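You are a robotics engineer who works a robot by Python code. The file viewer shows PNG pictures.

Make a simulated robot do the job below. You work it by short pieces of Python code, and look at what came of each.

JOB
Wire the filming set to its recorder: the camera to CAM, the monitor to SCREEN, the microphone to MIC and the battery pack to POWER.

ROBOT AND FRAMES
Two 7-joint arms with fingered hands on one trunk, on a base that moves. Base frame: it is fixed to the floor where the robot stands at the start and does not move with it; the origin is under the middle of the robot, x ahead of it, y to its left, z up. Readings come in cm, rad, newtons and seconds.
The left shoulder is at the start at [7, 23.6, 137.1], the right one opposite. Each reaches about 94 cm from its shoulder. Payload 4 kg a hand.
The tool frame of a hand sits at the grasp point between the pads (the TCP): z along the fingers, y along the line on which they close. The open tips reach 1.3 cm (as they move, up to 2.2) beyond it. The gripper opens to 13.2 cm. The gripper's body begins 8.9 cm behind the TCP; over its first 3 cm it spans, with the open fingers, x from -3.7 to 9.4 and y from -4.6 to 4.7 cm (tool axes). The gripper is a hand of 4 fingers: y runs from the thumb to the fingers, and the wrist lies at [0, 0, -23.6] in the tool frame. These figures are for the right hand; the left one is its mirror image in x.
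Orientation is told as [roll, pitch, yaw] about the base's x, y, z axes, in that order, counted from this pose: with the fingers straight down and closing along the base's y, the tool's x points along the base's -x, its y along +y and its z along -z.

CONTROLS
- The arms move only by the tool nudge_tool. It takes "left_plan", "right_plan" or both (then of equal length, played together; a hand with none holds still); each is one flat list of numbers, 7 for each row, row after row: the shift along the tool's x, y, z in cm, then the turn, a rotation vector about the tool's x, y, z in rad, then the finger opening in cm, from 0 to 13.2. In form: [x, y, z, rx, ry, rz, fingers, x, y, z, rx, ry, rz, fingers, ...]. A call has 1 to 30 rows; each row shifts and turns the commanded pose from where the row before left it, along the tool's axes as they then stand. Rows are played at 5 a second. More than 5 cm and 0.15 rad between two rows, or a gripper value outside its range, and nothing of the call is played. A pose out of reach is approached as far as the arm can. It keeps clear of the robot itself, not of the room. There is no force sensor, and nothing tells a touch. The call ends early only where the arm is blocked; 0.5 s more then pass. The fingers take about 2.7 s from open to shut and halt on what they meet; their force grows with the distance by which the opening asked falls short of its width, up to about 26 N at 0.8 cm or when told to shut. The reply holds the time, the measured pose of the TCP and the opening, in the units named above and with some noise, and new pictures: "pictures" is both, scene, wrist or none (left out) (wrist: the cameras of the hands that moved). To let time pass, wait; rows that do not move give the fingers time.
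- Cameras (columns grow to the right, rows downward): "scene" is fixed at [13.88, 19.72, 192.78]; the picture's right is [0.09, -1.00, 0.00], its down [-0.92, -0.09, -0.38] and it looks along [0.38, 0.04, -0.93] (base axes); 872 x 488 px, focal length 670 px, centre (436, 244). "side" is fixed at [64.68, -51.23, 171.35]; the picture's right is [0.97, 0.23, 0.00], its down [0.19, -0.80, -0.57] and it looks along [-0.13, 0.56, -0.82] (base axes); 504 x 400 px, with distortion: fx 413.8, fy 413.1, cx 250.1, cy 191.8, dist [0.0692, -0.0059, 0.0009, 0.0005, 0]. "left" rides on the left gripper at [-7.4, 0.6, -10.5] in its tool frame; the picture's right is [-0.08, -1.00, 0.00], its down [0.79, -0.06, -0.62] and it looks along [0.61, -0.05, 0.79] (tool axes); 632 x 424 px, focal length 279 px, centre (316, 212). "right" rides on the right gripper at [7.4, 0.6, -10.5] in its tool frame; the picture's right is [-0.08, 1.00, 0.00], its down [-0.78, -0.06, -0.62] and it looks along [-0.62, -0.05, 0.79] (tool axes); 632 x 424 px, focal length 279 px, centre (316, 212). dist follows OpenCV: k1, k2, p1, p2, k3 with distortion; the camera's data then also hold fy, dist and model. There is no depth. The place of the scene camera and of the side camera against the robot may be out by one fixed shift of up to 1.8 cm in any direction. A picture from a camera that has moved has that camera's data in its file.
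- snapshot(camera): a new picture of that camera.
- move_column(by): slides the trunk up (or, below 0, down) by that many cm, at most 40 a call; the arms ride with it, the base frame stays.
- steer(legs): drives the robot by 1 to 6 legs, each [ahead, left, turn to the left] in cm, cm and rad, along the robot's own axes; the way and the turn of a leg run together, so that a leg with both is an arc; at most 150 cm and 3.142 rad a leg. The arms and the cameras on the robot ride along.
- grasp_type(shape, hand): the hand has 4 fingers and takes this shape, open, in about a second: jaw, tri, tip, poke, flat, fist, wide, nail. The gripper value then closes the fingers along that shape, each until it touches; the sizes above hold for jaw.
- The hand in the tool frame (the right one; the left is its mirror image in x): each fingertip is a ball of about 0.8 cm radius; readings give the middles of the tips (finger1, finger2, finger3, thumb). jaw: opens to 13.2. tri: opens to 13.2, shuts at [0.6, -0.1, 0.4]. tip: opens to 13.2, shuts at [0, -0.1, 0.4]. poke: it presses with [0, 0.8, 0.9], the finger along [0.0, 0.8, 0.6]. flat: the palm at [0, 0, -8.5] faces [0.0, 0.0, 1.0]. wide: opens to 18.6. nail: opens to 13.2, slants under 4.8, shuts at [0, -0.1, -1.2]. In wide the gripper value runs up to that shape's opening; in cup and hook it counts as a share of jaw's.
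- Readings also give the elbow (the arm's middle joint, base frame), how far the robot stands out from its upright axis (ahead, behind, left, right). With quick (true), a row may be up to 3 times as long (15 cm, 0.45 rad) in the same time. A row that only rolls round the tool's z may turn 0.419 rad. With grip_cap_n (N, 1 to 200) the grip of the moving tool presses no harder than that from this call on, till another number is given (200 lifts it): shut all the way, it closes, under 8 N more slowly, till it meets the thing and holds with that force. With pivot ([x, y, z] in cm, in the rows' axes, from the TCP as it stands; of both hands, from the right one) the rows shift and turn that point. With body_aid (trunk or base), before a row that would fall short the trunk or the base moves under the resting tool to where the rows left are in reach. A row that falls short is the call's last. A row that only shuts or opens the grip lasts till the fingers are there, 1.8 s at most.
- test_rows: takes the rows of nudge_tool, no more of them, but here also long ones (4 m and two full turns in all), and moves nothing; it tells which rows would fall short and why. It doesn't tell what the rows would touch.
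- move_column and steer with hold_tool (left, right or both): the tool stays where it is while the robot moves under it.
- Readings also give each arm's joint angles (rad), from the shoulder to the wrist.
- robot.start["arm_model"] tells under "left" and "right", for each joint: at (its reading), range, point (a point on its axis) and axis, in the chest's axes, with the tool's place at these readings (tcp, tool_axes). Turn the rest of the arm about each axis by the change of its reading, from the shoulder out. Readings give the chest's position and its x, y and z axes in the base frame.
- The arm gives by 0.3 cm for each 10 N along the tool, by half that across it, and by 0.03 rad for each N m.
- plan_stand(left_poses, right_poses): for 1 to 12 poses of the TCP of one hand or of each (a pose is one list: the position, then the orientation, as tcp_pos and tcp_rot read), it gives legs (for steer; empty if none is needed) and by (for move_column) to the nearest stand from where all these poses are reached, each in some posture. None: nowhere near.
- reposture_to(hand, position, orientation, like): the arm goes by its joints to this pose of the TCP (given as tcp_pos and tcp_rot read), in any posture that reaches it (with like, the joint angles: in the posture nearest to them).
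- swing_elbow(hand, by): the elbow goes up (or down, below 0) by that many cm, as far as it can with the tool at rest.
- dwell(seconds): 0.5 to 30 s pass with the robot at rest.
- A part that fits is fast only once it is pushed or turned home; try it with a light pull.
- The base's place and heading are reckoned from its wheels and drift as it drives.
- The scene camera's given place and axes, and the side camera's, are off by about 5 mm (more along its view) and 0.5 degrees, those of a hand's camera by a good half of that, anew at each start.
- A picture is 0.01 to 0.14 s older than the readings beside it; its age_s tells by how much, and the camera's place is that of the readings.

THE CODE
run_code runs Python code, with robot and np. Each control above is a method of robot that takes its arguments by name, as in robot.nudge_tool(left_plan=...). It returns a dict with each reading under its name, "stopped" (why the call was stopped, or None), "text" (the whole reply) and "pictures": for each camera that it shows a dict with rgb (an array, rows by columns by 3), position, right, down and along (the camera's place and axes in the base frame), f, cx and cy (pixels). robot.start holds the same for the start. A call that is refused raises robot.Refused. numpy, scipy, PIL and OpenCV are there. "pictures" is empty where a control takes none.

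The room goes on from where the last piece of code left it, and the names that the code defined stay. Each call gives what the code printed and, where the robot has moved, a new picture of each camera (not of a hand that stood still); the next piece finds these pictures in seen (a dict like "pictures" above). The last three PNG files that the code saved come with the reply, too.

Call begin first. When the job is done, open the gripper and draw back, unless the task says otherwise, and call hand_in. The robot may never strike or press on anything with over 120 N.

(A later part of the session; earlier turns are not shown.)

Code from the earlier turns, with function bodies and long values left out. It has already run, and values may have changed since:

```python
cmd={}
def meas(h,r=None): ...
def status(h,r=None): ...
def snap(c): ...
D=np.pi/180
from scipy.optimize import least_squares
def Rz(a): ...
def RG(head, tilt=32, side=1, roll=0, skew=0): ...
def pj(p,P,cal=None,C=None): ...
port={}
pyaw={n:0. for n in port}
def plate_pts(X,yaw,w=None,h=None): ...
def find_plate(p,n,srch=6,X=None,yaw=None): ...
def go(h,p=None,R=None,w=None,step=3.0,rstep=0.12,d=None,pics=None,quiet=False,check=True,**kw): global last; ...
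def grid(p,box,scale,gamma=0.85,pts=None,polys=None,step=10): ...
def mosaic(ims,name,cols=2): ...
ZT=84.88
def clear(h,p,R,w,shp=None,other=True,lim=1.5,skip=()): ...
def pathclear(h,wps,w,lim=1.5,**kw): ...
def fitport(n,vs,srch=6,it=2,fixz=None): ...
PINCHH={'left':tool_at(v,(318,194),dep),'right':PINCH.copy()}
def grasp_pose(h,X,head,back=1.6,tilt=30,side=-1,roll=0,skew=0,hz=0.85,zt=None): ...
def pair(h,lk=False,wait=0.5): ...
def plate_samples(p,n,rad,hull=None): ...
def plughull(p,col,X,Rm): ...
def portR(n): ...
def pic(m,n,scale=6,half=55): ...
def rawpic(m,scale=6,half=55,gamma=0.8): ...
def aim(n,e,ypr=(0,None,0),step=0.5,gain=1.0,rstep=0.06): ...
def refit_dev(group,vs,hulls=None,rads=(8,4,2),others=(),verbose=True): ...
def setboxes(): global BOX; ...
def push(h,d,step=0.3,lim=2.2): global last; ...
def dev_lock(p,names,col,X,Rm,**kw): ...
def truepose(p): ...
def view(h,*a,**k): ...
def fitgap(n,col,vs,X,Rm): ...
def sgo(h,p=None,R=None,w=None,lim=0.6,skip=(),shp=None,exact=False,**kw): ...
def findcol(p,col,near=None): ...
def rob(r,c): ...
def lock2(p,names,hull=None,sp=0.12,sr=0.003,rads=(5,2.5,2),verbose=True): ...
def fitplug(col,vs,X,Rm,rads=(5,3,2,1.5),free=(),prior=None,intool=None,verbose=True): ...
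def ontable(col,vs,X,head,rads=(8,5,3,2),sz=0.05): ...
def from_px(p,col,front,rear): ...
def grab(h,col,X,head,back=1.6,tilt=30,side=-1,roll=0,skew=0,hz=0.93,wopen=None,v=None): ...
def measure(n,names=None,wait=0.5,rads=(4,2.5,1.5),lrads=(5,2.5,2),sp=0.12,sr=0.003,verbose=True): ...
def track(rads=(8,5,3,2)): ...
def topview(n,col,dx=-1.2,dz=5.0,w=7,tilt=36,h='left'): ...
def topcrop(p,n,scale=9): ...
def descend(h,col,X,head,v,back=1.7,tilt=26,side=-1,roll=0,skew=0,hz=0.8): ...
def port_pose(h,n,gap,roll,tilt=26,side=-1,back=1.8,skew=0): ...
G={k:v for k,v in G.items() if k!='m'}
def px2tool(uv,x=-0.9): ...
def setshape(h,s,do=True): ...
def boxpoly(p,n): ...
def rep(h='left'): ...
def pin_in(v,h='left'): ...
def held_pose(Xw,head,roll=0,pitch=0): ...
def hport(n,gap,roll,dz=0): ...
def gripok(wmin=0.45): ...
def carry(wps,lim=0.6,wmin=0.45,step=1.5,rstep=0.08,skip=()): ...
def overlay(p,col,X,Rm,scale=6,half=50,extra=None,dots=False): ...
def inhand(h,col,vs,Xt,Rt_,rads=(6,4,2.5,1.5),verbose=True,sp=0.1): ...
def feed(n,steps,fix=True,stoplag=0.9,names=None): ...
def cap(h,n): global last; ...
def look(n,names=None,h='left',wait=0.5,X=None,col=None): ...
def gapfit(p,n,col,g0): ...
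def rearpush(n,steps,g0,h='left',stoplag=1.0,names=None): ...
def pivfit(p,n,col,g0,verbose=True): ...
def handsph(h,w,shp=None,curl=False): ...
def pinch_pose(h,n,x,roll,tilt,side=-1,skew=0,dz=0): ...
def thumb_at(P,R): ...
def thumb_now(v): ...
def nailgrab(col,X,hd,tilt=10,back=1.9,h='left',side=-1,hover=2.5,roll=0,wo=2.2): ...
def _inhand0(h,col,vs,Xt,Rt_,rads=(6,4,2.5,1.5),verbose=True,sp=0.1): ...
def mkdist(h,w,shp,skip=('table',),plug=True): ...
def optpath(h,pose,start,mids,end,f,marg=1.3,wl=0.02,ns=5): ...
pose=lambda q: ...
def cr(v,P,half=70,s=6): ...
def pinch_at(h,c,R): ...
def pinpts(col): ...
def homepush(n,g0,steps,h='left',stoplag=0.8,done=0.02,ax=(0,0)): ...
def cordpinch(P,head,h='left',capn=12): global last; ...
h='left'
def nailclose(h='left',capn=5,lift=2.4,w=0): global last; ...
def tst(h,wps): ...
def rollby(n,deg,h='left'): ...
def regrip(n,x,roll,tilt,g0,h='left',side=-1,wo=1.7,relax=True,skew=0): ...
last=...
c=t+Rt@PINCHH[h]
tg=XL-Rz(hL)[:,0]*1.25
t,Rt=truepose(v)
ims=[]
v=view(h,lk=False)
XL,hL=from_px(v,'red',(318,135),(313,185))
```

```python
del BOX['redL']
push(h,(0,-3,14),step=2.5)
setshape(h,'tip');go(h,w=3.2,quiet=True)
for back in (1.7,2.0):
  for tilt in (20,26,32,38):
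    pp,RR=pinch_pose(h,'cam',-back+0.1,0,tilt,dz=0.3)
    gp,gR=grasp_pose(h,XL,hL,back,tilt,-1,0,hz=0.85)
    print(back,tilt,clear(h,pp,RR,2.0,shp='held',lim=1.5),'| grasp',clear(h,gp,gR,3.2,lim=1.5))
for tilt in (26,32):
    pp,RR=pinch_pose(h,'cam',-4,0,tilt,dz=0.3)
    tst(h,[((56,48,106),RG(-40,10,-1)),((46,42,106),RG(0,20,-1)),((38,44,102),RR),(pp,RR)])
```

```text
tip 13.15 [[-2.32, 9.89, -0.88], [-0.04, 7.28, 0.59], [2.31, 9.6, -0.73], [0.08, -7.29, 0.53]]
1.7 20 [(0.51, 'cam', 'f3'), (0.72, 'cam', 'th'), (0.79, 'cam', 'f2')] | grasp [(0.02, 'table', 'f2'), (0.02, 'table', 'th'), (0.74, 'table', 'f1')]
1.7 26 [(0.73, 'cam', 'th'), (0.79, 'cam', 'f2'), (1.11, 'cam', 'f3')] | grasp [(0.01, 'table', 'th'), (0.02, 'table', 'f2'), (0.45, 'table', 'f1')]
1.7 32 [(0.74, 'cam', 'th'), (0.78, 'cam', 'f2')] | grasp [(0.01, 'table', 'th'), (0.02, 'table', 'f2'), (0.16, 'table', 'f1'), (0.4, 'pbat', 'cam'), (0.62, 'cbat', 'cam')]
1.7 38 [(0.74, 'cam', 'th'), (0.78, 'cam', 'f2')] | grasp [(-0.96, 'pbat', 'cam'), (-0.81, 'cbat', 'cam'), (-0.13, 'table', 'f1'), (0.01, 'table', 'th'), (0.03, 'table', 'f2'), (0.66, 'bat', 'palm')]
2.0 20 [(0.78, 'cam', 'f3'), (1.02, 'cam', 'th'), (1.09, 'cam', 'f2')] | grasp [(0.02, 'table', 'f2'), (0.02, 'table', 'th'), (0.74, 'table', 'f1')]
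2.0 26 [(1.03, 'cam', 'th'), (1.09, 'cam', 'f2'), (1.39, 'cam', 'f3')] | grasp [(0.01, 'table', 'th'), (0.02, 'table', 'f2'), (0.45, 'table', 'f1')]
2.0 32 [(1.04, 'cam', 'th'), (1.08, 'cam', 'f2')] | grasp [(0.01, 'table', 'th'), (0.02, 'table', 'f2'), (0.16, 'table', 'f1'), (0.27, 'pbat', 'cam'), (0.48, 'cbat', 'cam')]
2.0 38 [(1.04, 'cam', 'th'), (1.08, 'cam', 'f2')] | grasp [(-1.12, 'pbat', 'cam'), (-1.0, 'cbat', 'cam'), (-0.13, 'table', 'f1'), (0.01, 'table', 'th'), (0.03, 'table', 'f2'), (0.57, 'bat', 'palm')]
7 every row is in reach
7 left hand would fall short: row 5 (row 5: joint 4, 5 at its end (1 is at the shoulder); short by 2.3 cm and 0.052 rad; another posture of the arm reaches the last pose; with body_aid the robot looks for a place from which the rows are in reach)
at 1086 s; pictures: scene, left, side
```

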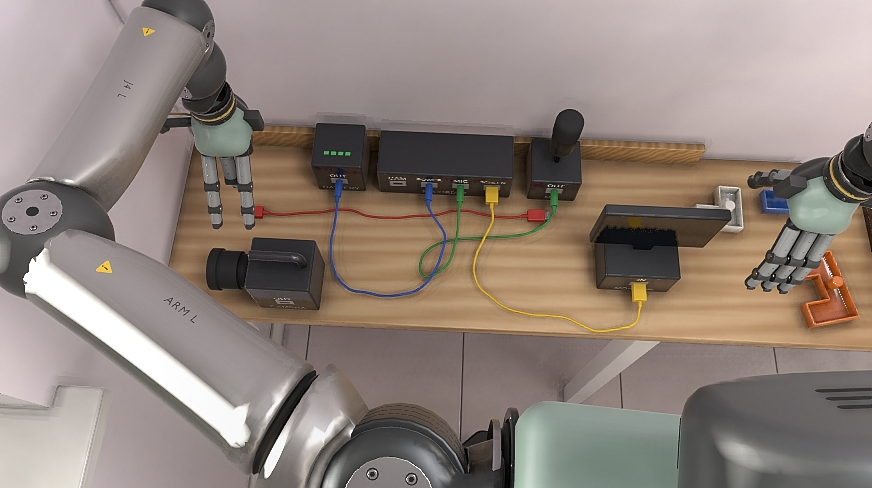

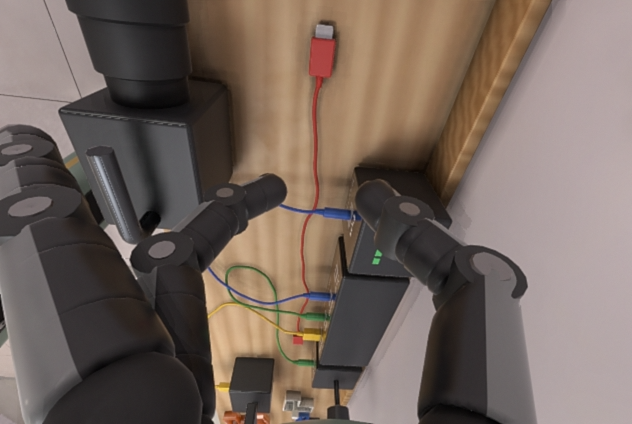

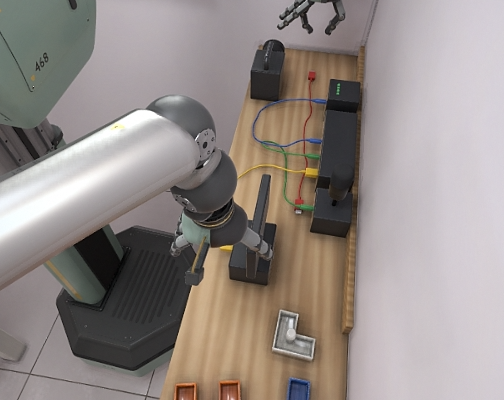

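```python
pp,RR=pinch_pose(h,'cam',-5,0,26,dz=1.5)
wps=[((58,46,105),RG(-45,8,-1)),((52,37,103),RG(0,18,-1)),((44,33,97),RG(8,24,-1)),((37.5,36,92),RG(15,24,-1)),((37,41,91),RG(15,24,-1))]
print(pathclear(h,wps,3.2,lim=2.0));tst(h,wps)
for wp in wps[:3]:
    go(h,*wp,step=2.5)
    if last['left_elbow'][1]>59: break
```

```text
[]
7 every row is in reach
left t 1088.2 pos [ 58.04  46.08 105.27] rot [-0.007, 0.142, 2.355] w 3.14 err [0.04 0.08 0.27] rerr [ 0.2 -0.4 -0. ] elb [27.22, 55.89, 139.38] q [1.881, 1.307, -1.972, 1.71, -1.323, 0.11, -0.374]  
left t 1090.2 pos [ 52.18  36.92 103.28] rot [-0.005, 0.32, 3.141] w 3.14 err [ 0.18 -0.08  0.28] rerr [ 0.3 -0.3  0.1] elb [23.23, 57.14, 137.65] q [1.773, 1.436, -1.943, 2.276, -1.201, -0.328, 0.789]  
left t 1091.8 pos [44.11 32.98 97.28] rot [-0.004, 0.417, -3.007] w 3.14 err [ 0.11 -0.02  0.28] rerr [ 0.2  0.1 -0.2] elb [21.54, 57.34, 135.7] q [1.532, 1.468, -2.077, 2.505, -0.97, -0.796, 0.955]
at 1092 s; pictures: scene, left, side
```

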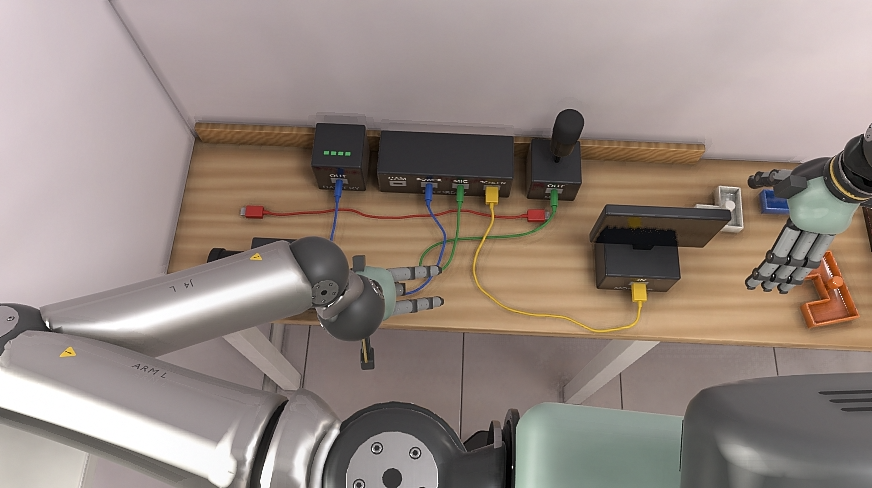

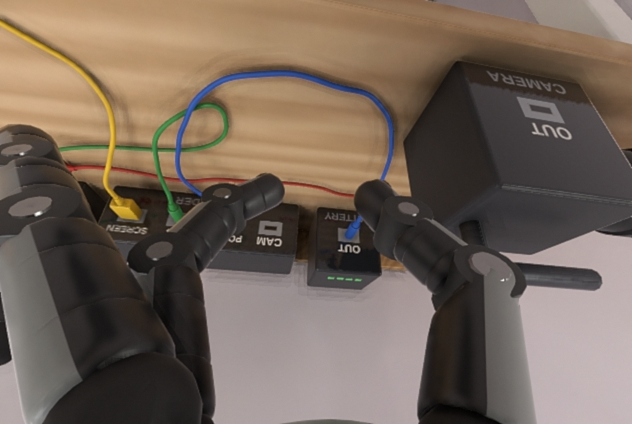

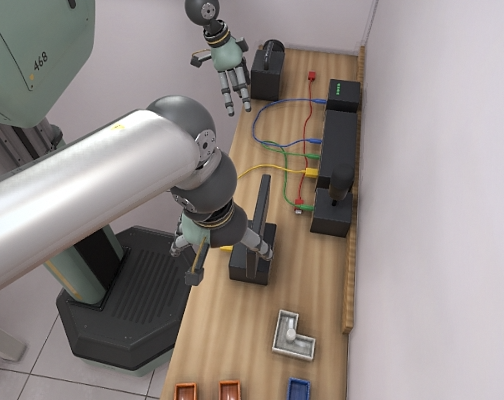

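```python
sc=ps0=None
sc=snap('scene')
def ray(p,uv):
    d=np.array(p['along'])+np.array(p['right'])*(uv[0]-p['cx'])/p['f']+np.array(p['down'])*(uv[1]-p['cy'])/p['f'];return np.array(p['position']),d
for uv in [(105,387),(58,386),(55,405),(80,488)]:
    o,d=ray(sc,uv);print(uv,[np.round(o+d*(y-o[1])/d[1],1) for y in (55,60,65,68)])
vs=[view(h,lk=False)]
```

```text
(105, 387) [array([ 23.2,  55. , 123. ]), array([ 24.6,  60. , 113.1]), array([ 25.9,  65. , 103.2]), array([26.7, 68. , 97.3])]
(58, 386) [array([ 21.8,  55. , 131.5]), array([ 22.9,  60. , 122.8]), array([ 24. ,  65. , 114.1]), array([ 24.7,  68. , 108.9])]
(55, 405) [array([ 20.2,  55. , 131. ]), array([ 21. ,  60. , 122.3]), array([ 21.9,  65. , 113.5]), array([ 22.5,  68. , 108.3])]
(80, 488) [array([ 13.4,  55. , 122.4]), array([ 13.3,  60. , 112.4]), array([ 13.3,  65. , 102.4]), array([13.2, 68. , 96.4])]
at 1092 s; pictures: scene, side
```

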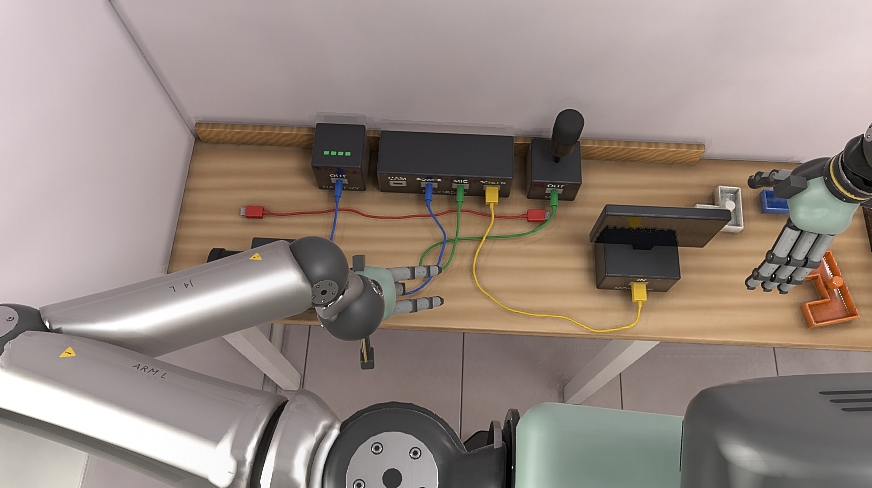

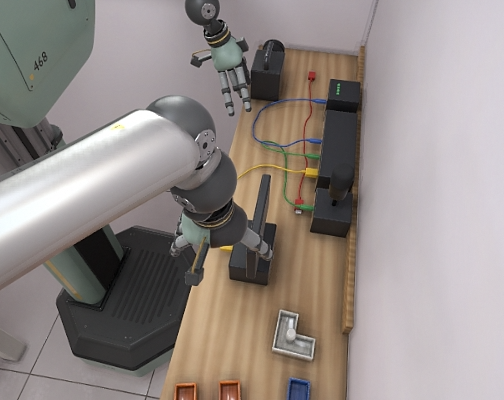

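```python
BOX0=dict(BOX)
for wp in [((38.5,37,93),RG(15,24,-1)),((37.5,42,91),RG(10,24,-1)),((38,47,91),RG(2.3,26,-1)),((39.3,47,88.5),RG(2.3,26,-1))]:
    print(pathclear(h,[wp],3.2,lim=2.0))
    go(h,*wp,step=2.0);vs.append(view(h,lk=False))
fitport('cam',vs[1:])
mosaic([grid(p,(pj(p,port['cam'])[0][0]-60,pj(p,port['cam'])[0][1]-50,pj(p,port['cam'])[0][0]+60,pj(p,port['cam'])[0][1]+50),5,polys=[(pj(p,plate_pts(port['cam'],pyaw['cam'])),(0,255,0))]) for p in vs[1:]],'a.png')
```

```text
[]
left t 1093.7 pos [38.59 37.16 93.22] rot [-0.008, 0.426, -2.882] w 3.14 err [0.09 0.16 0.22] rerr [ 0.5 -0.3  0.1] elb [13.59, 58.08, 135.88] q [1.351, 1.688, -2.213, 2.48, -0.475, -0.901, 0.522]  
[]
left t 1097.5 pos [37.66 42.29 91.07] rot [-0.006, 0.42, -2.969] w 3.14 err [0.16 0.29 0.07] rerr [ 0.3 -0.   0. ] elb [8.64, 57.69, 137.13] q [1.3, 1.834, -2.234, 2.361, -0.286, -0.682, 0.164]  
[]
left t 1099.7 pos [38.12 46.98 91.04] rot [-0.006, 0.459, -3.103] w 3.14 err [ 0.12 -0.02  0.04] rerr [ 0.3 -0.3  0.1] elb [5.97, 56.95, 139.0] q [1.253, 1.913, -2.187, 2.229, -0.216, -0.435, -0.07]  
[]
left t 1101.2 pos [39.56 46.99 88.67] rot [-0.006, 0.459, -3.103] w 3.14 err [ 0.26 -0.01  0.17] rerr [ 0.3 -0.3  0.1] elb [8.56, 57.65, 137.32] q [1.243, 1.834, -2.204, 2.18, -0.178, -0.443, -0.042]  
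cam [42.75 46.94 89.01] yaw 0.64 2 views rms 1.01
at 1102 s; pictures: scene, left, side, a.png
```

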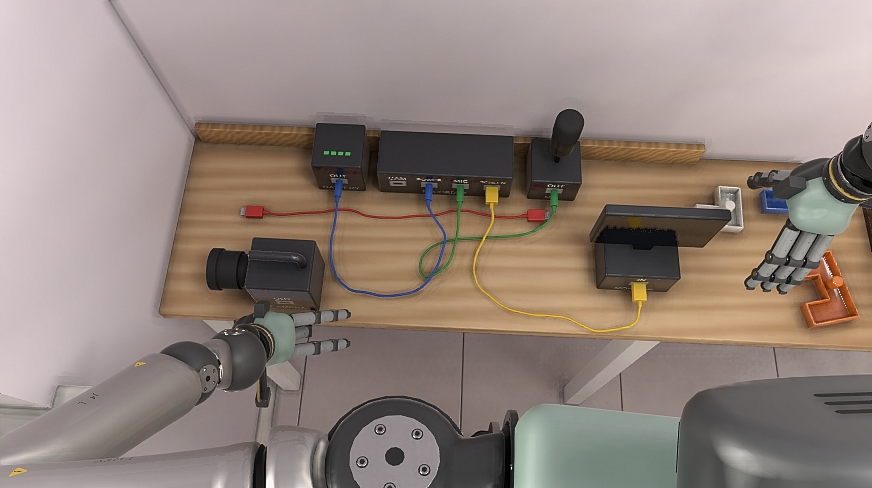

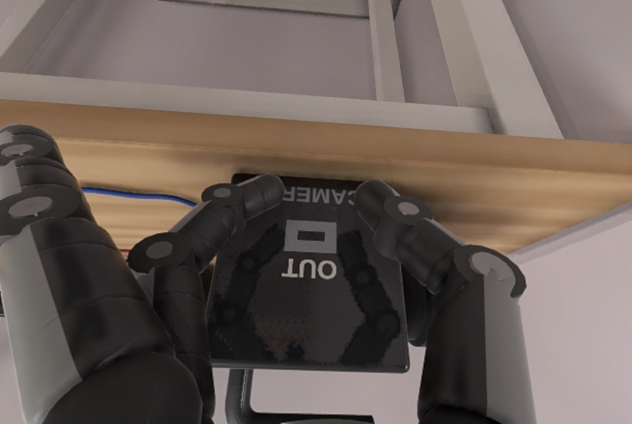

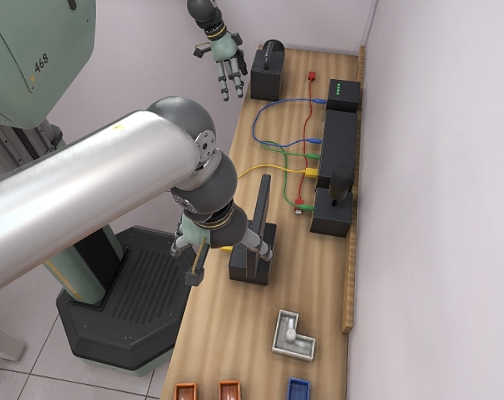

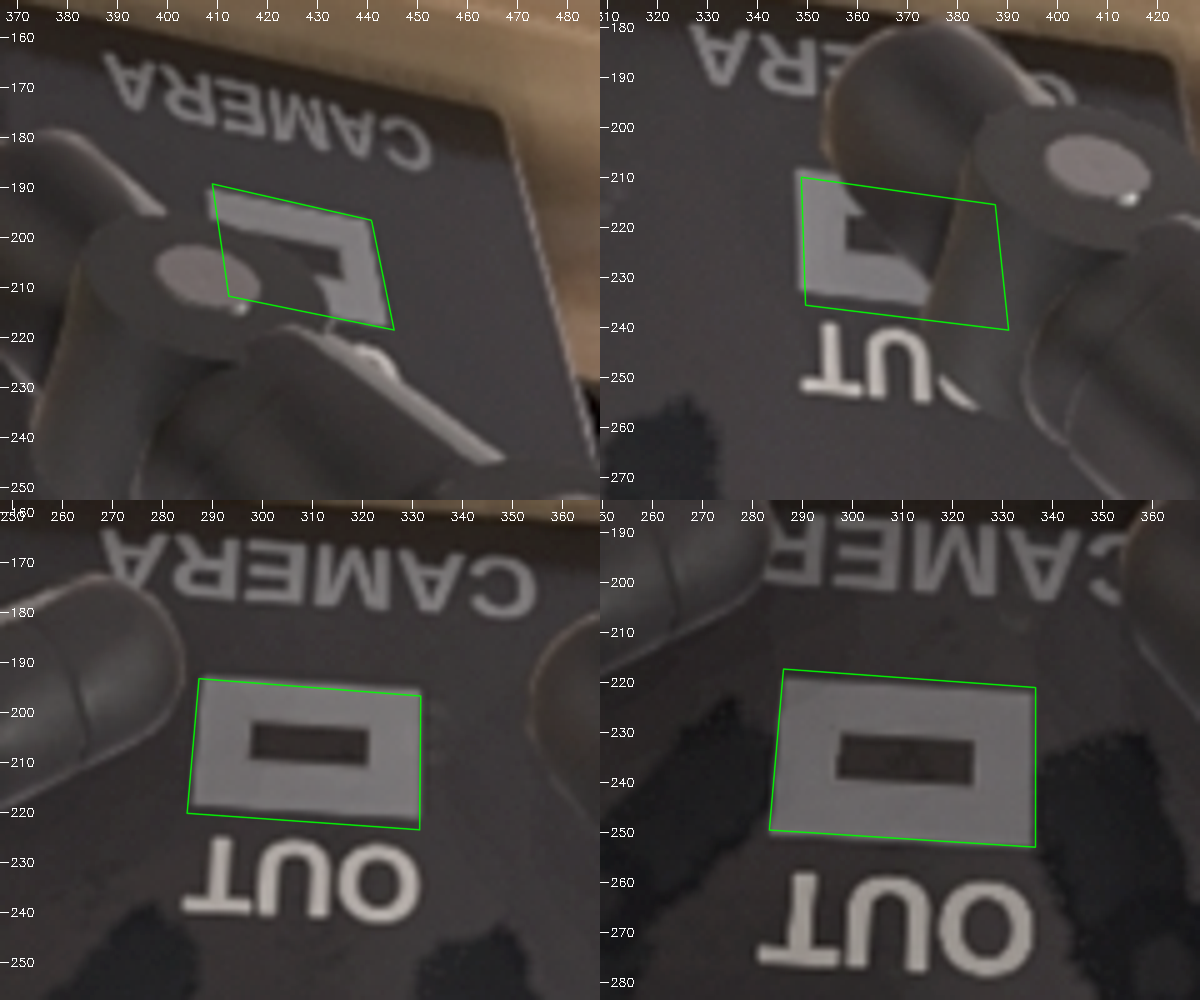

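```python
port['cam']=np.array([42.97,47.0,88.86]);pyaw['cam']=2.3*D
vs2=[vs[0],vs[3],vs[4]]
go(h,w=7,quiet=True)
for wp in [((39.0,45.5,89.5),RG(2.3,26,-1)),((39.5,48,88.5),RG(2.3,24,-1)),((39,44,92),RG(8,22,-1)),((39,41,94),RG(12,22,-1))]:
    print(pathclear(h,[wp],7,lim=1.5))
    go(h,*wp,step=2.0,quiet=True);vs2.append(view(h,lk=False,wait=1))
ob=[(p,find_plate(p,'cam',6)) for p in vs2];print([Q is not None for p,Q in ob]);ob=[(p,Q) for p,Q in ob if Q is not None]
for p,Q in ob:
    f=lambda x:np.r_[(pj(p,plate_pts(x[:3],2.3*D))-Q).ravel()/.3]
    s=least_squares(f,port['cam']);print(s.x,'rms %.2f'%(np.std(s.fun)*.3))
f=lambda x:np.concatenate([(pj(p,plate_pts(x[:3],x[3]))-Q).ravel()/.3 for p,Q in ob])
s=least_squares(f,np.r_[port['cam'],2.3*D],loss='soft_l1',f_scale=2);print(s.x[:3],s.x[3]/D,np.std(s.fun)*.3)
```

```text
[]
[]
[]
[]
[True, True, True, True, True, True, False]
[43.13 47.17 88.7 ] rms 0.15
[43.07 46.98 88.74] rms 0.15
[43.03 46.95 88.96] rms 0.18
[43.13 47.   88.78] rms 0.16
[43.12 46.87 88.78] rms 0.18
[43.2  46.99 88.86] rms 0.13
[43.   46.95 88.87] 2.0698078903714343 0.958979518007092
at 1110 s; pictures: scene, left, side
```

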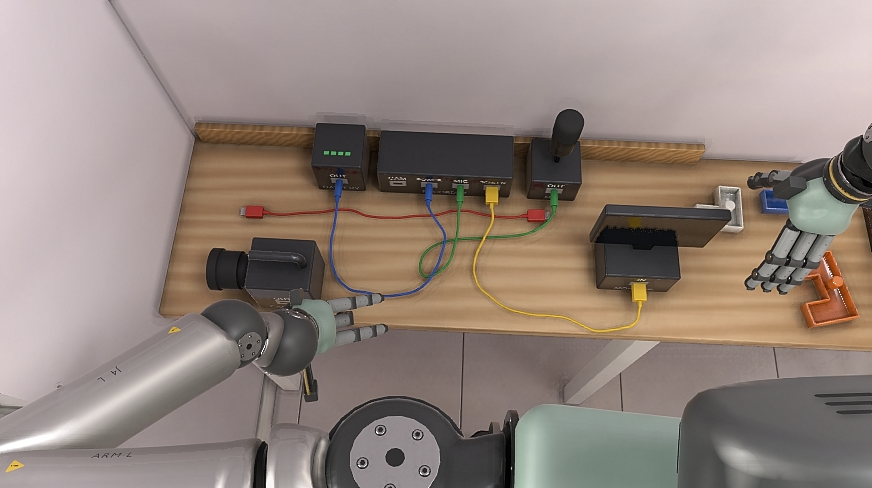

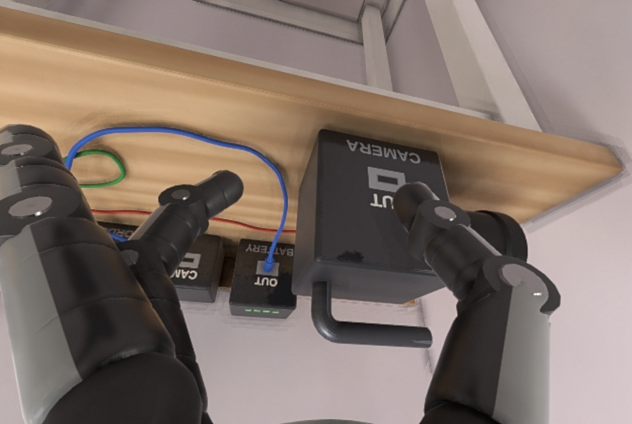

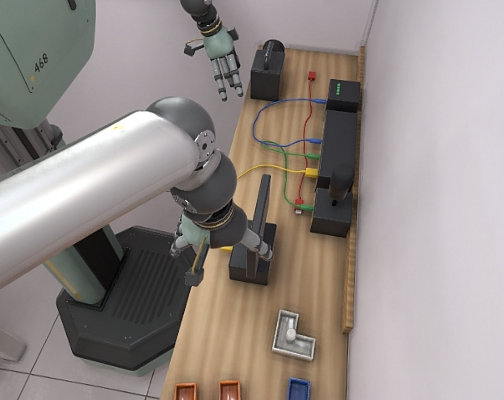

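```python
port['cam']=np.array([43.08,46.97,88.83]);pyaw['cam']=2.2*D;setboxes()
go(h,w=3.2,quiet=True)
gp,gR=grasp_pose(h,XL,hL,1.9,26,-1,0,hz=0.85)
wps=[((39.5,36,94),RG(12,22,-1)),((45,33,98),RG(8,22,-1)),((53,36,104),RG(10,18,-1)),((58,45,106),RG(50,20,-1)),(gp+[0,-2,15],gR),(gp+[0,0,6],gR)]
print(pathclear(h,wps,3.2,lim=2.0));
if tst(h,wps):
    for wp in wps: go(h,*wp,step=2.5)
```

```text
[]
8 every row is in reach
left t 1113.2 pos [39.75 35.94 94.18] rot [-0.001, 0.391, -2.936] w 3.17 err [ 0.25 -0.06  0.18] rerr [ 0.1 -0.4 -0.2] elb [15.46, 57.95, 135.6] q [1.234, 1.639, -1.957, 2.498, -0.721, -0.829, 0.703]  
left t 1114.4 pos [45.08 33.08 98.21] rot [-0.005, 0.387, -3.001] w 3.17 err [0.08 0.08 0.21] rerr [ 0.3 -0.1  0.2] elb [22.88, 57.17, 135.03] q [1.398, 1.433, -1.838, 2.491, -1.117, -0.712, 1.061]  
left t 1116.0 pos [ 53.19  36.06 104.17] rot [-0.004, 0.315, -2.967] w 3.17 err [0.19 0.06 0.17] rerr [ 0.2 -0.   0.1] elb [25.97, 56.65, 136.61] q [1.562, 1.351, -1.665, 2.271, -1.344, -0.351, 1.066]  
left t 1117.8 pos [ 58.26  45.01 106.38] rot [0.003, 0.35, -2.263] w 3.18 err [0.26 0.01 0.38] rerr [-0.1 -0.2  0.3] elb [29.81, 54.93, 140.11] q [1.859, 1.222, -1.96, 1.977, -1.44, -0.309, 1.627]  
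left t 1119.8 pos [ 59.75  53.59 101.53] rot [0.008, 0.456, -1.492] w 3.18 err [ 0.21 -0.08  0.27] rerr [ 0.2 -0.4  0. ] elb [36.39, 50.73, 139.97] q [1.803, 0.993, -2.149, 1.532, -1.449, -0.239, 2.199]  
left t 1121.2 pos [59.7  55.76 92.55] rot [0.006, 0.456, -1.494] w 3.18 err [0.16 0.09 0.29] rerr [ 0.1 -0.3 -0. ] elb [37.89, 49.71, 136.43] q [1.623, 0.942, -2.203, 1.381, -1.227, -0.258, 2.138]
at 1121 s; pictures: scene, left, side
```

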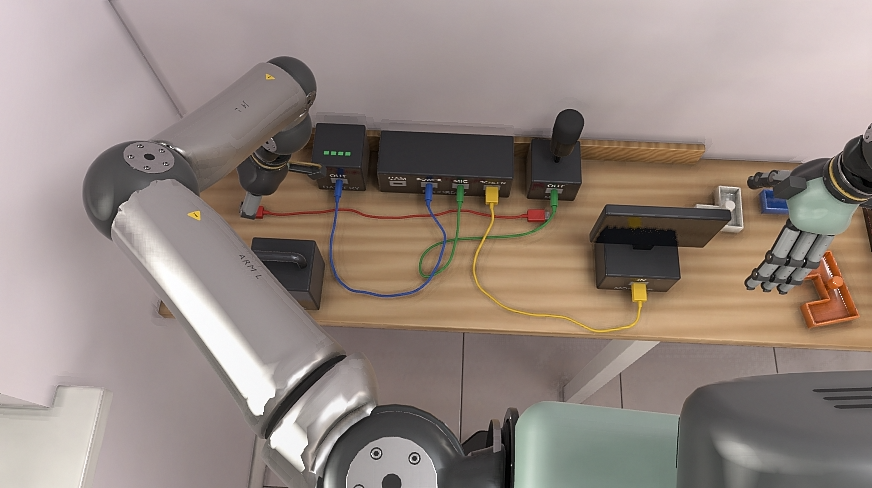

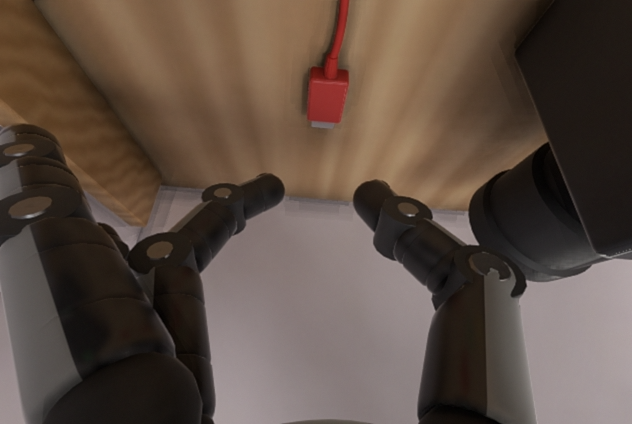

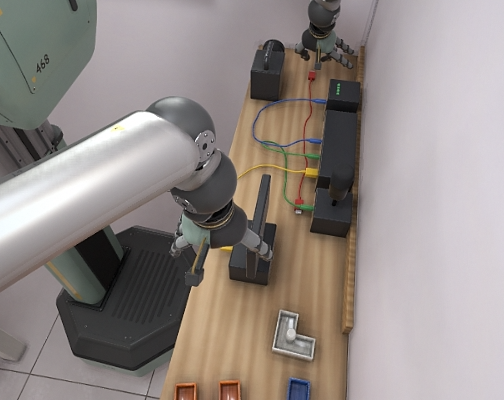

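```python
v=view(h,lk=False);XL,hL=ontable('red',[v],XL-Rz(hL)[:,0]*0.2,hL)
gp,gR=grasp_pose(h,XL,hL,1.9,26,-1,0,hz=0.85)
sgo(h,gp+[0,0,2.5],gR,w=3.2,step=1.5,quiet=True)
v=view(h,lk=False);XL,hL=ontable('red',[v],XL,hL);ims=[overlay(v,'red',XL,Rz(hL),scale=5,half=60)]
v1,e,h1=descend(h,'red',XL,hL,v,back=1.9,tilt=26,side=-1,hz=1.2);rep(h)
l0=(meas(h)[0]-cmd[h][0])[2]
for k in range(4):
    push(h,Rz(h1)@[(-1.9-e[0])*0.7,-e[1]*0.7,-0.15]);v2=view(h,lk=False);t,Rt=truepose(v2);XL,h1=ontable('red',[v2],XL,h1,rads=(5,3,2))
    e=Rz(h1).T@(t+Rt@PINCHH[h]-XL);print('pinch in plug',e);rep(h)
    if (meas(h)[0]-cmd[h][0])[2]-min(l0,0.3)>0.15: break
G.update(h=h,col='red',X=Rt.T@(XL-t),R=Rt.T@Rz(h1),back=1.9,ref=None)
ims.append(overlay(v2,'red',XL,Rz(h1),scale=5,half=60));mosaic(ims,'a.png')
```

```text
red X [59.46 57.61 85.49] ypr [93.24 -0.62 -0.69] n [116] med|r| 0.12 
red X [59.48 57.45 85.44] ypr [93.19  0.38 -0.5 ] n [112] med|r| 0.18 
red X [59.4  57.6  85.51] ypr [93.93 -0.38  0.19] n [102] med|r| 0.22 
pinch in plug [-2.1  -0.    0.69] lag [0.24 0.06 0.22]
t 1124.7 lag [0.24 0.06 0.22] tips [[-2.31, 10.18, -1.19], [-0.01, 2.38, 0.56], [2.32, 9.92, -0.84], [-0.05, -2.56, 0.29]] w 3.18
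red X [59.43 57.56 85.45] ypr [93.66 -0.01  0.16] n [106] med|r| 0.16 
pinch in plug [-1.88 -0.    0.54]
t 1125.6 lag [ 0.24 -0.02  0.33] tips [[-2.31, 10.18, -1.19], [-0.01, 2.38, 0.56], [2.32, 9.92, -0.84], [-0.05, -2.56, 0.29]] w 3.18
red X [59.43 57.57 85.45] ypr [93.68  0.09  0.02] n [100] med|r| 0.20 
pinch in plug [-1.9   0.    0.55]
t 1126.8 lag [ 0.24 -0.01  0.47] tips [[-2.31, 10.18, -1.19], [-0.01, 2.38, 0.56], [2.32, 9.92, -0.84], [-0.05, -2.56, 0.29]] w 3.1
at 1127 s; pictures: scene, left, side, a.png
```

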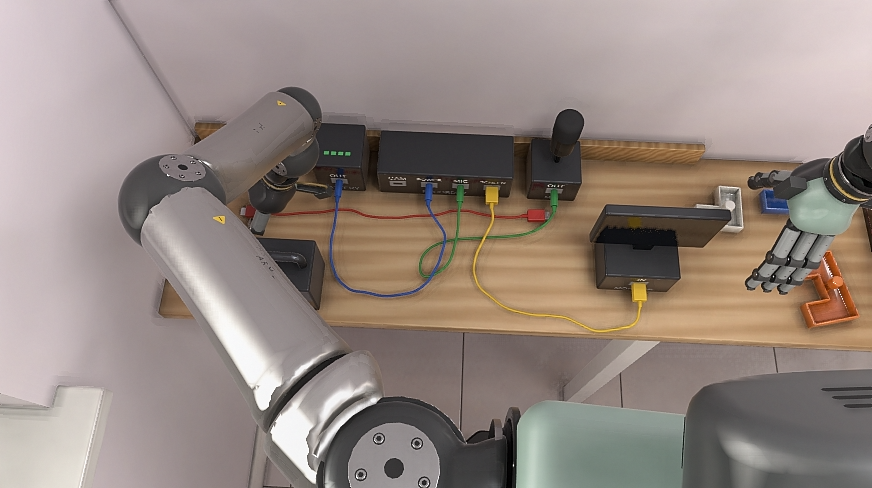

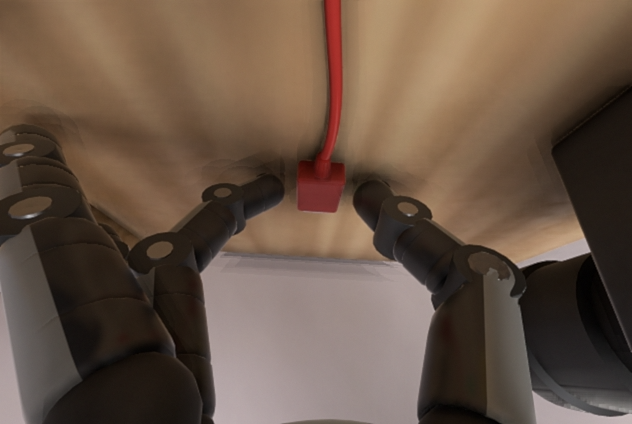

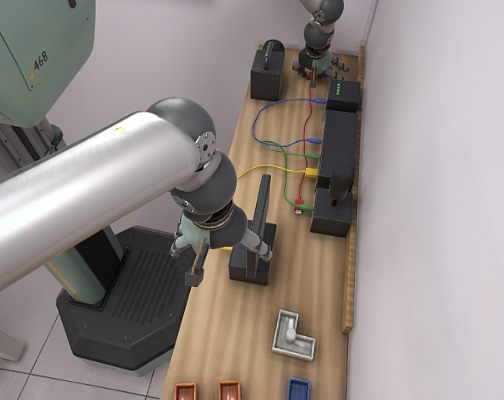

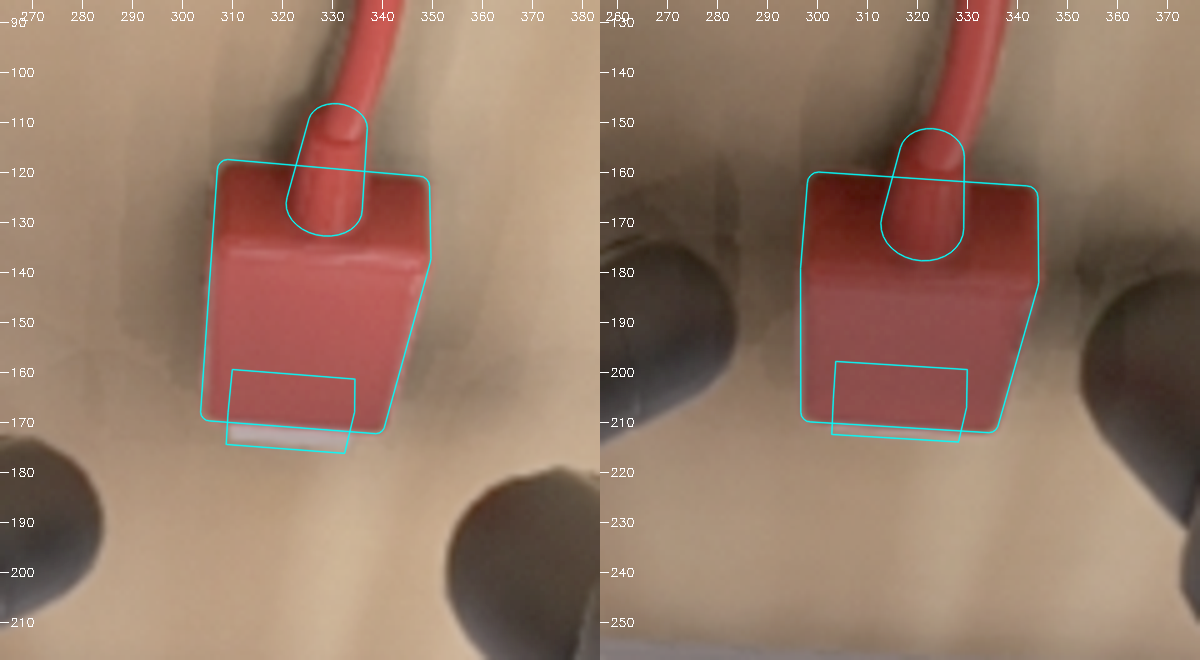

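```python
ims=nailclose(capn=14,w=0.9)
mosaic(ims,'a.png',cols=3)
```

```text
t 1128.9 lag [0.32 0.02 0.51] tips [[-2.28, 8.67, -0.04], [-0.01, 1.53, 0.34], [2.28, 8.3, 0.09], [0.02, -1.81, 0.25]] w 1.86
tip [59.21 58.02 85.59] ypr [95.82  2.03  0.89] pinch in plug [-1.55 -0.12  0.29] n [80]
t 1130.6 lag [0.38 0.06 0.29] tips [[-2.25, 7.77, 0.38], [0.02, 1.54, 0.56], [2.4, 7.77, 0.26], [-0.02, -1.94, 0.32]] w 1.82
tip [59.21 58.45 87.74] ypr [95.08 -0.02  1.54] pinch in plug [-1.86 -0.09  0.52] n [88]
t 1132.6 lag [0.38 0.06 0.29] tips [[-2.25, 7.77, 0.38], [0.02, 1.54, 0.56], [2.4, 7.77, 0.26], [-0.02, -1.94, 0.32]] w 1.82
tip [59.21 58.45 87.74] ypr [95.09 -0.    1.55] pinch in plug [-1.85 -0.09  0.52] n [87]
at 1133 s; pictures: scene, left, side, a.png
```

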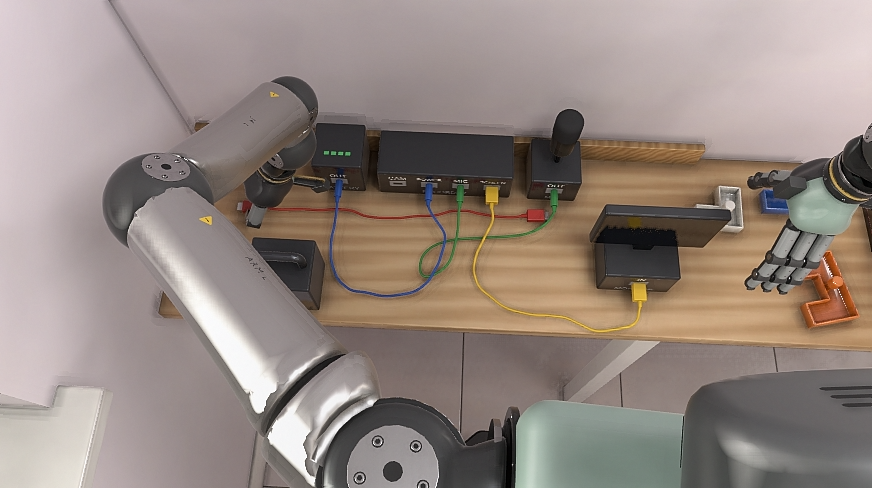

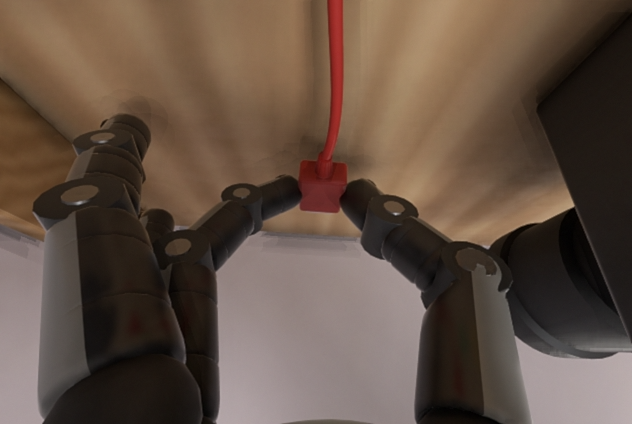

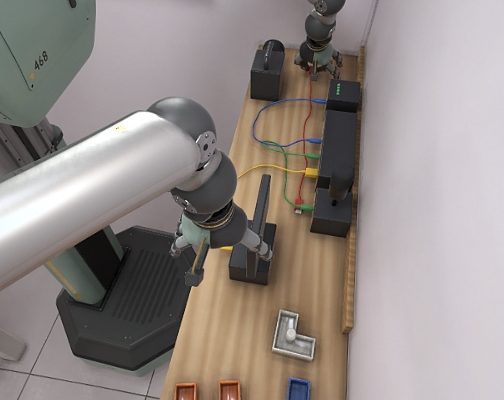

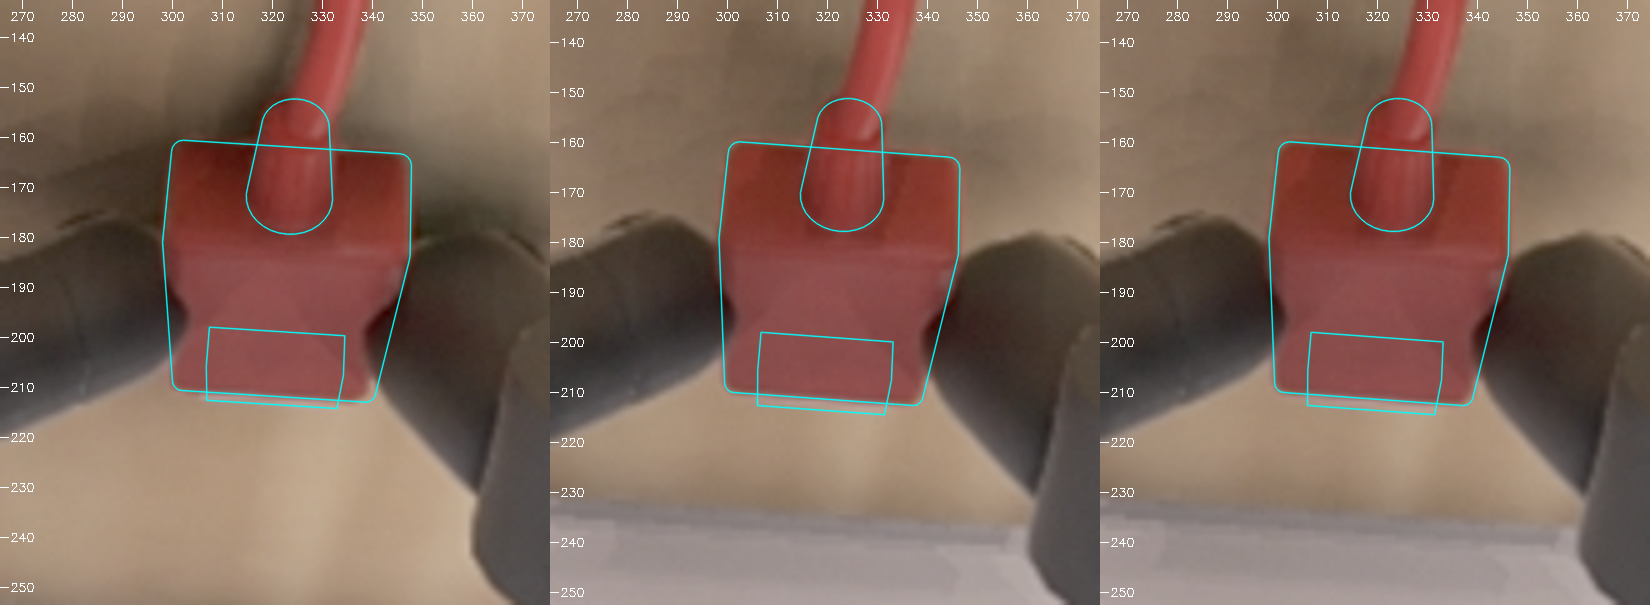

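```python
G['ref']=(G['X'].copy(),G['R'].copy());G['sig']=(0.5,0.04);G['names']=['cam']
ims=[]
for X_ in [(60.5,61,93),(61,63,100),(61,63,106)]:
    carry([held_pose(X_,94)],wmin=1.5,skip=('table',),step=1.2);status(h)
    s=snap('side');ims.append(grid(s,(250,60,360,220),4))
mosaic(ims,'a.png',cols=3)
```

```text
tip [60.65 61.76 93.23] ypr [93.95 -0.93 -0.42] d [-0.03 -0.    0.02] n [94]
   w 1.82 t 1134.3
left t 1134.3 pos [60.95 59.07 94.37] rot [0.032, 0.451, -1.525] w 1.82 err [0.23 0.08 0.33] rerr [-0.2 -0.   0. ] elb [36.4, 51.16, 136.55] q [1.616, 1.009, -2.136, 1.33, -1.206, -0.286, 1.983]  
tip [ 61.16  63.84 100.46] ypr [93.84 -0.88 -0.3 ] d [-0.03 -0.    0.03] n [93]
   w 1.82 t 1136.4
left t 1136.4 pos [ 61.41  61.12 101.49] rot [0.032, 0.444, -1.526] w 1.82 err [0.19 0.09 0.45] rerr [ 0.4 -0.2 -0.1] elb [34.4, 52.25, 139.08] q [1.747, 1.07, -2.087, 1.333, -1.344, -0.265, 1.894]  
tip [ 61.06  63.92 106.23] ypr [93.57 -0.87  0.02] d [-0.03 -0.    0.03] n [97]
   w 1.82 t 1138.1
left t 1138.1 pos [ 61.44  61.1  107.22] rot [0.032, 0.433, -1.524] w 1.82 err [0.22 0.05 0.19] rerr [ 0.3 -0.2 -0. ] elb [33.42, 52.53, 141.93] q [1.925, 1.08, -2.145, 1.372, -1.45, -0.211, 1.885]
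at 1139 s; pictures: scene, left, side, a.png
```

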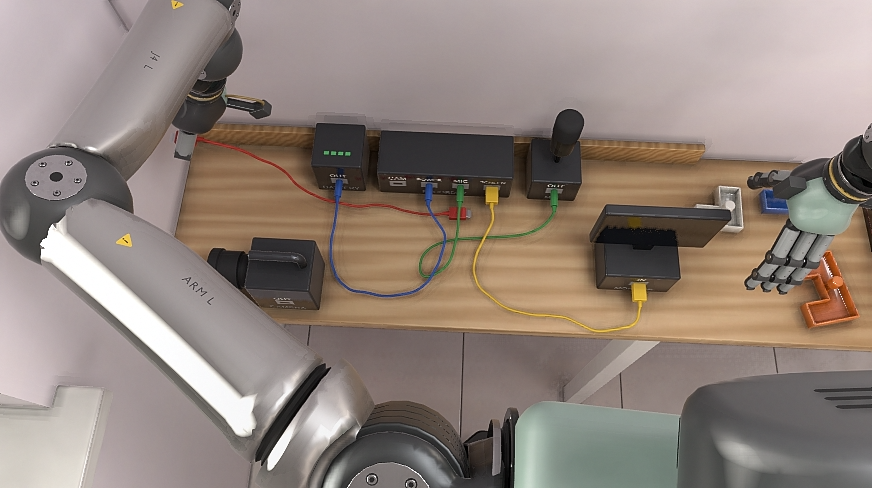

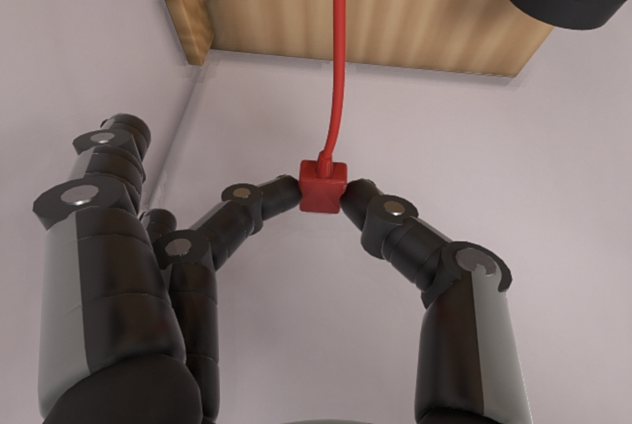

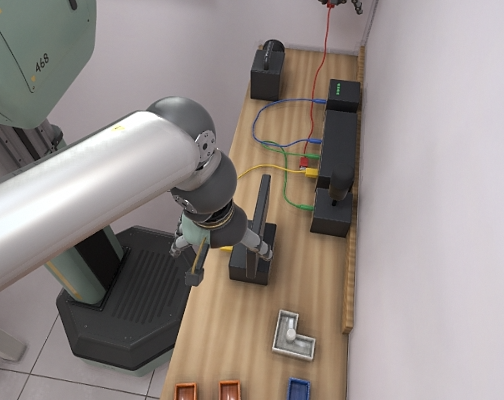

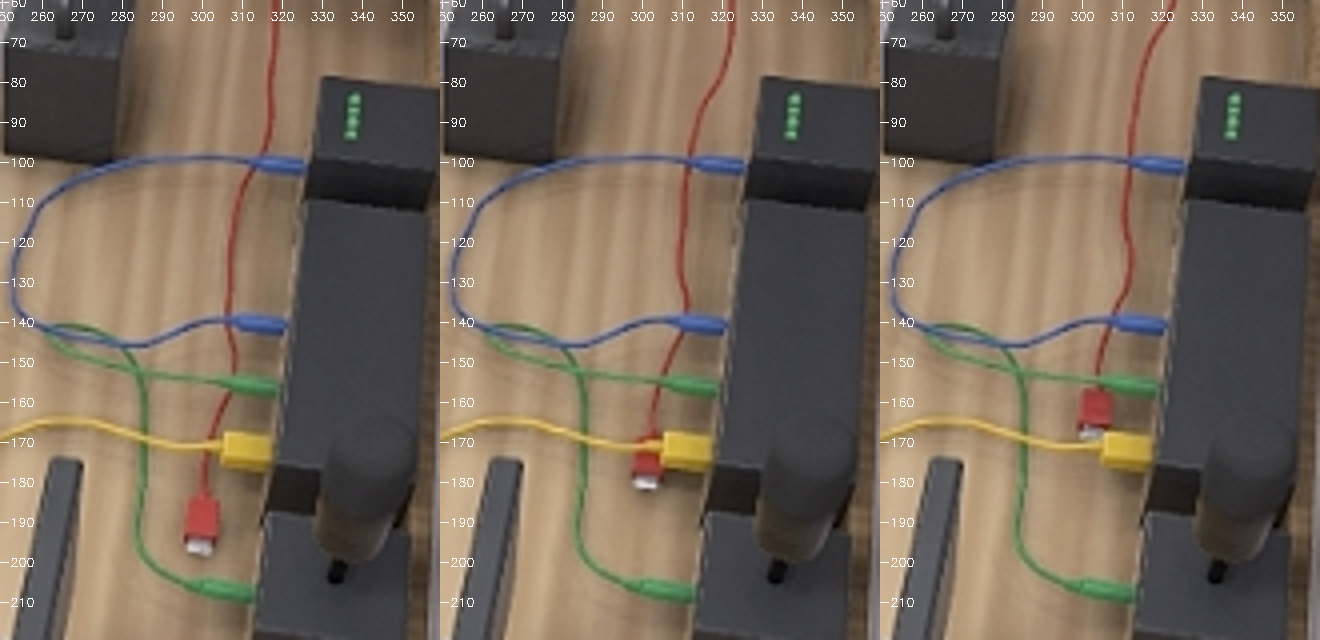

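```python
ims=[]
for X_ in [(60,63,111),(58.5,63,115),(56,63,118)]:
    carry([held_pose(X_,94)],wmin=1.5,skip=('table',),step=1.0);status(h)
    s=snap('side');ims.append(grid(s,(250,60,360,220),4))
mosaic(ims,'a.png',cols=3)
```

```text
tip [ 60.02  63.8  111.22] ypr [94.1  -0.77 -0.22] d [-0.03  0.    0.04] n [100]
   w 1.82 t 1140.7
left t 1140.7 pos [ 60.28  61.1  112.32] rot [0.032, 0.424, -1.519] w 1.82 err [0.06 0.05 0.29] rerr [ 0.4 -0.1  0. ] elb [31.88, 52.26, 146.08] q [2.175, 1.063, -2.356, 1.438, -1.477, -0.101, 1.909]  
tip [ 58.67  63.82 115.29] ypr [94.  -0.4 -0.7] d [-0.05  0.02  0.04] n [97]
   w 1.82 t 1143.3
left t 1143.3 pos [ 59.    61.2  116.21] rot [0.03, 0.413, -1.519] w 1.82 err [0.28 0.13 0.18] rerr [ 0.2 -0.1  0.1] elb [30.83, 51.91, 149.58] q [2.375, 1.033, -2.539, 1.492, -1.477, -0.005, 1.911]  
Traceback (most recent call last):
  File "code222", line 3, in <module>
    carry([held_pose(X_,94)],wmin=1.5,skip=('table',),step=1.0);status(h)
    ~~~~~^^^^^^^^^^^^^^^^^^^^^^^^^^^^^^^^^^^^^^^^^^^^^^^^^^^^^^
  File "code100", line 15, in carry
    go(h,p,R,step=step,rstep=rstep,quiet=True);ps.append(gripok(wmin))
    ~~^^^^^^^^^^^^^^^^^^^^^^^^^^^^^^^^^^^^^^^^
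  File "code20", line 13, in go
    if not t.startswith('every row is in reach'): raise RuntimeError(t)
                                                  ^^^^^^^^^^^^^^^^^^^^^
RuntimeError: left hand would fall short: row 1, 2, 3, 4 (row 1: joint 3, 5 at its end (1 is at the shoulder); short by 1.1 cm and 0.0 rad; another posture of the arm reaches the last pose; with body_aid the robot looks for a place from which the rows are in reach)
left fingertips at the last pose, as now bent (base frame): [[64.3, 59.5, 118.2], [57.9, 61.4, 118.9], [64.0, 63.6, 120.1], [54.4, 61.2, 118.9]]
at 1144 s; pictures: scene, left, side
```

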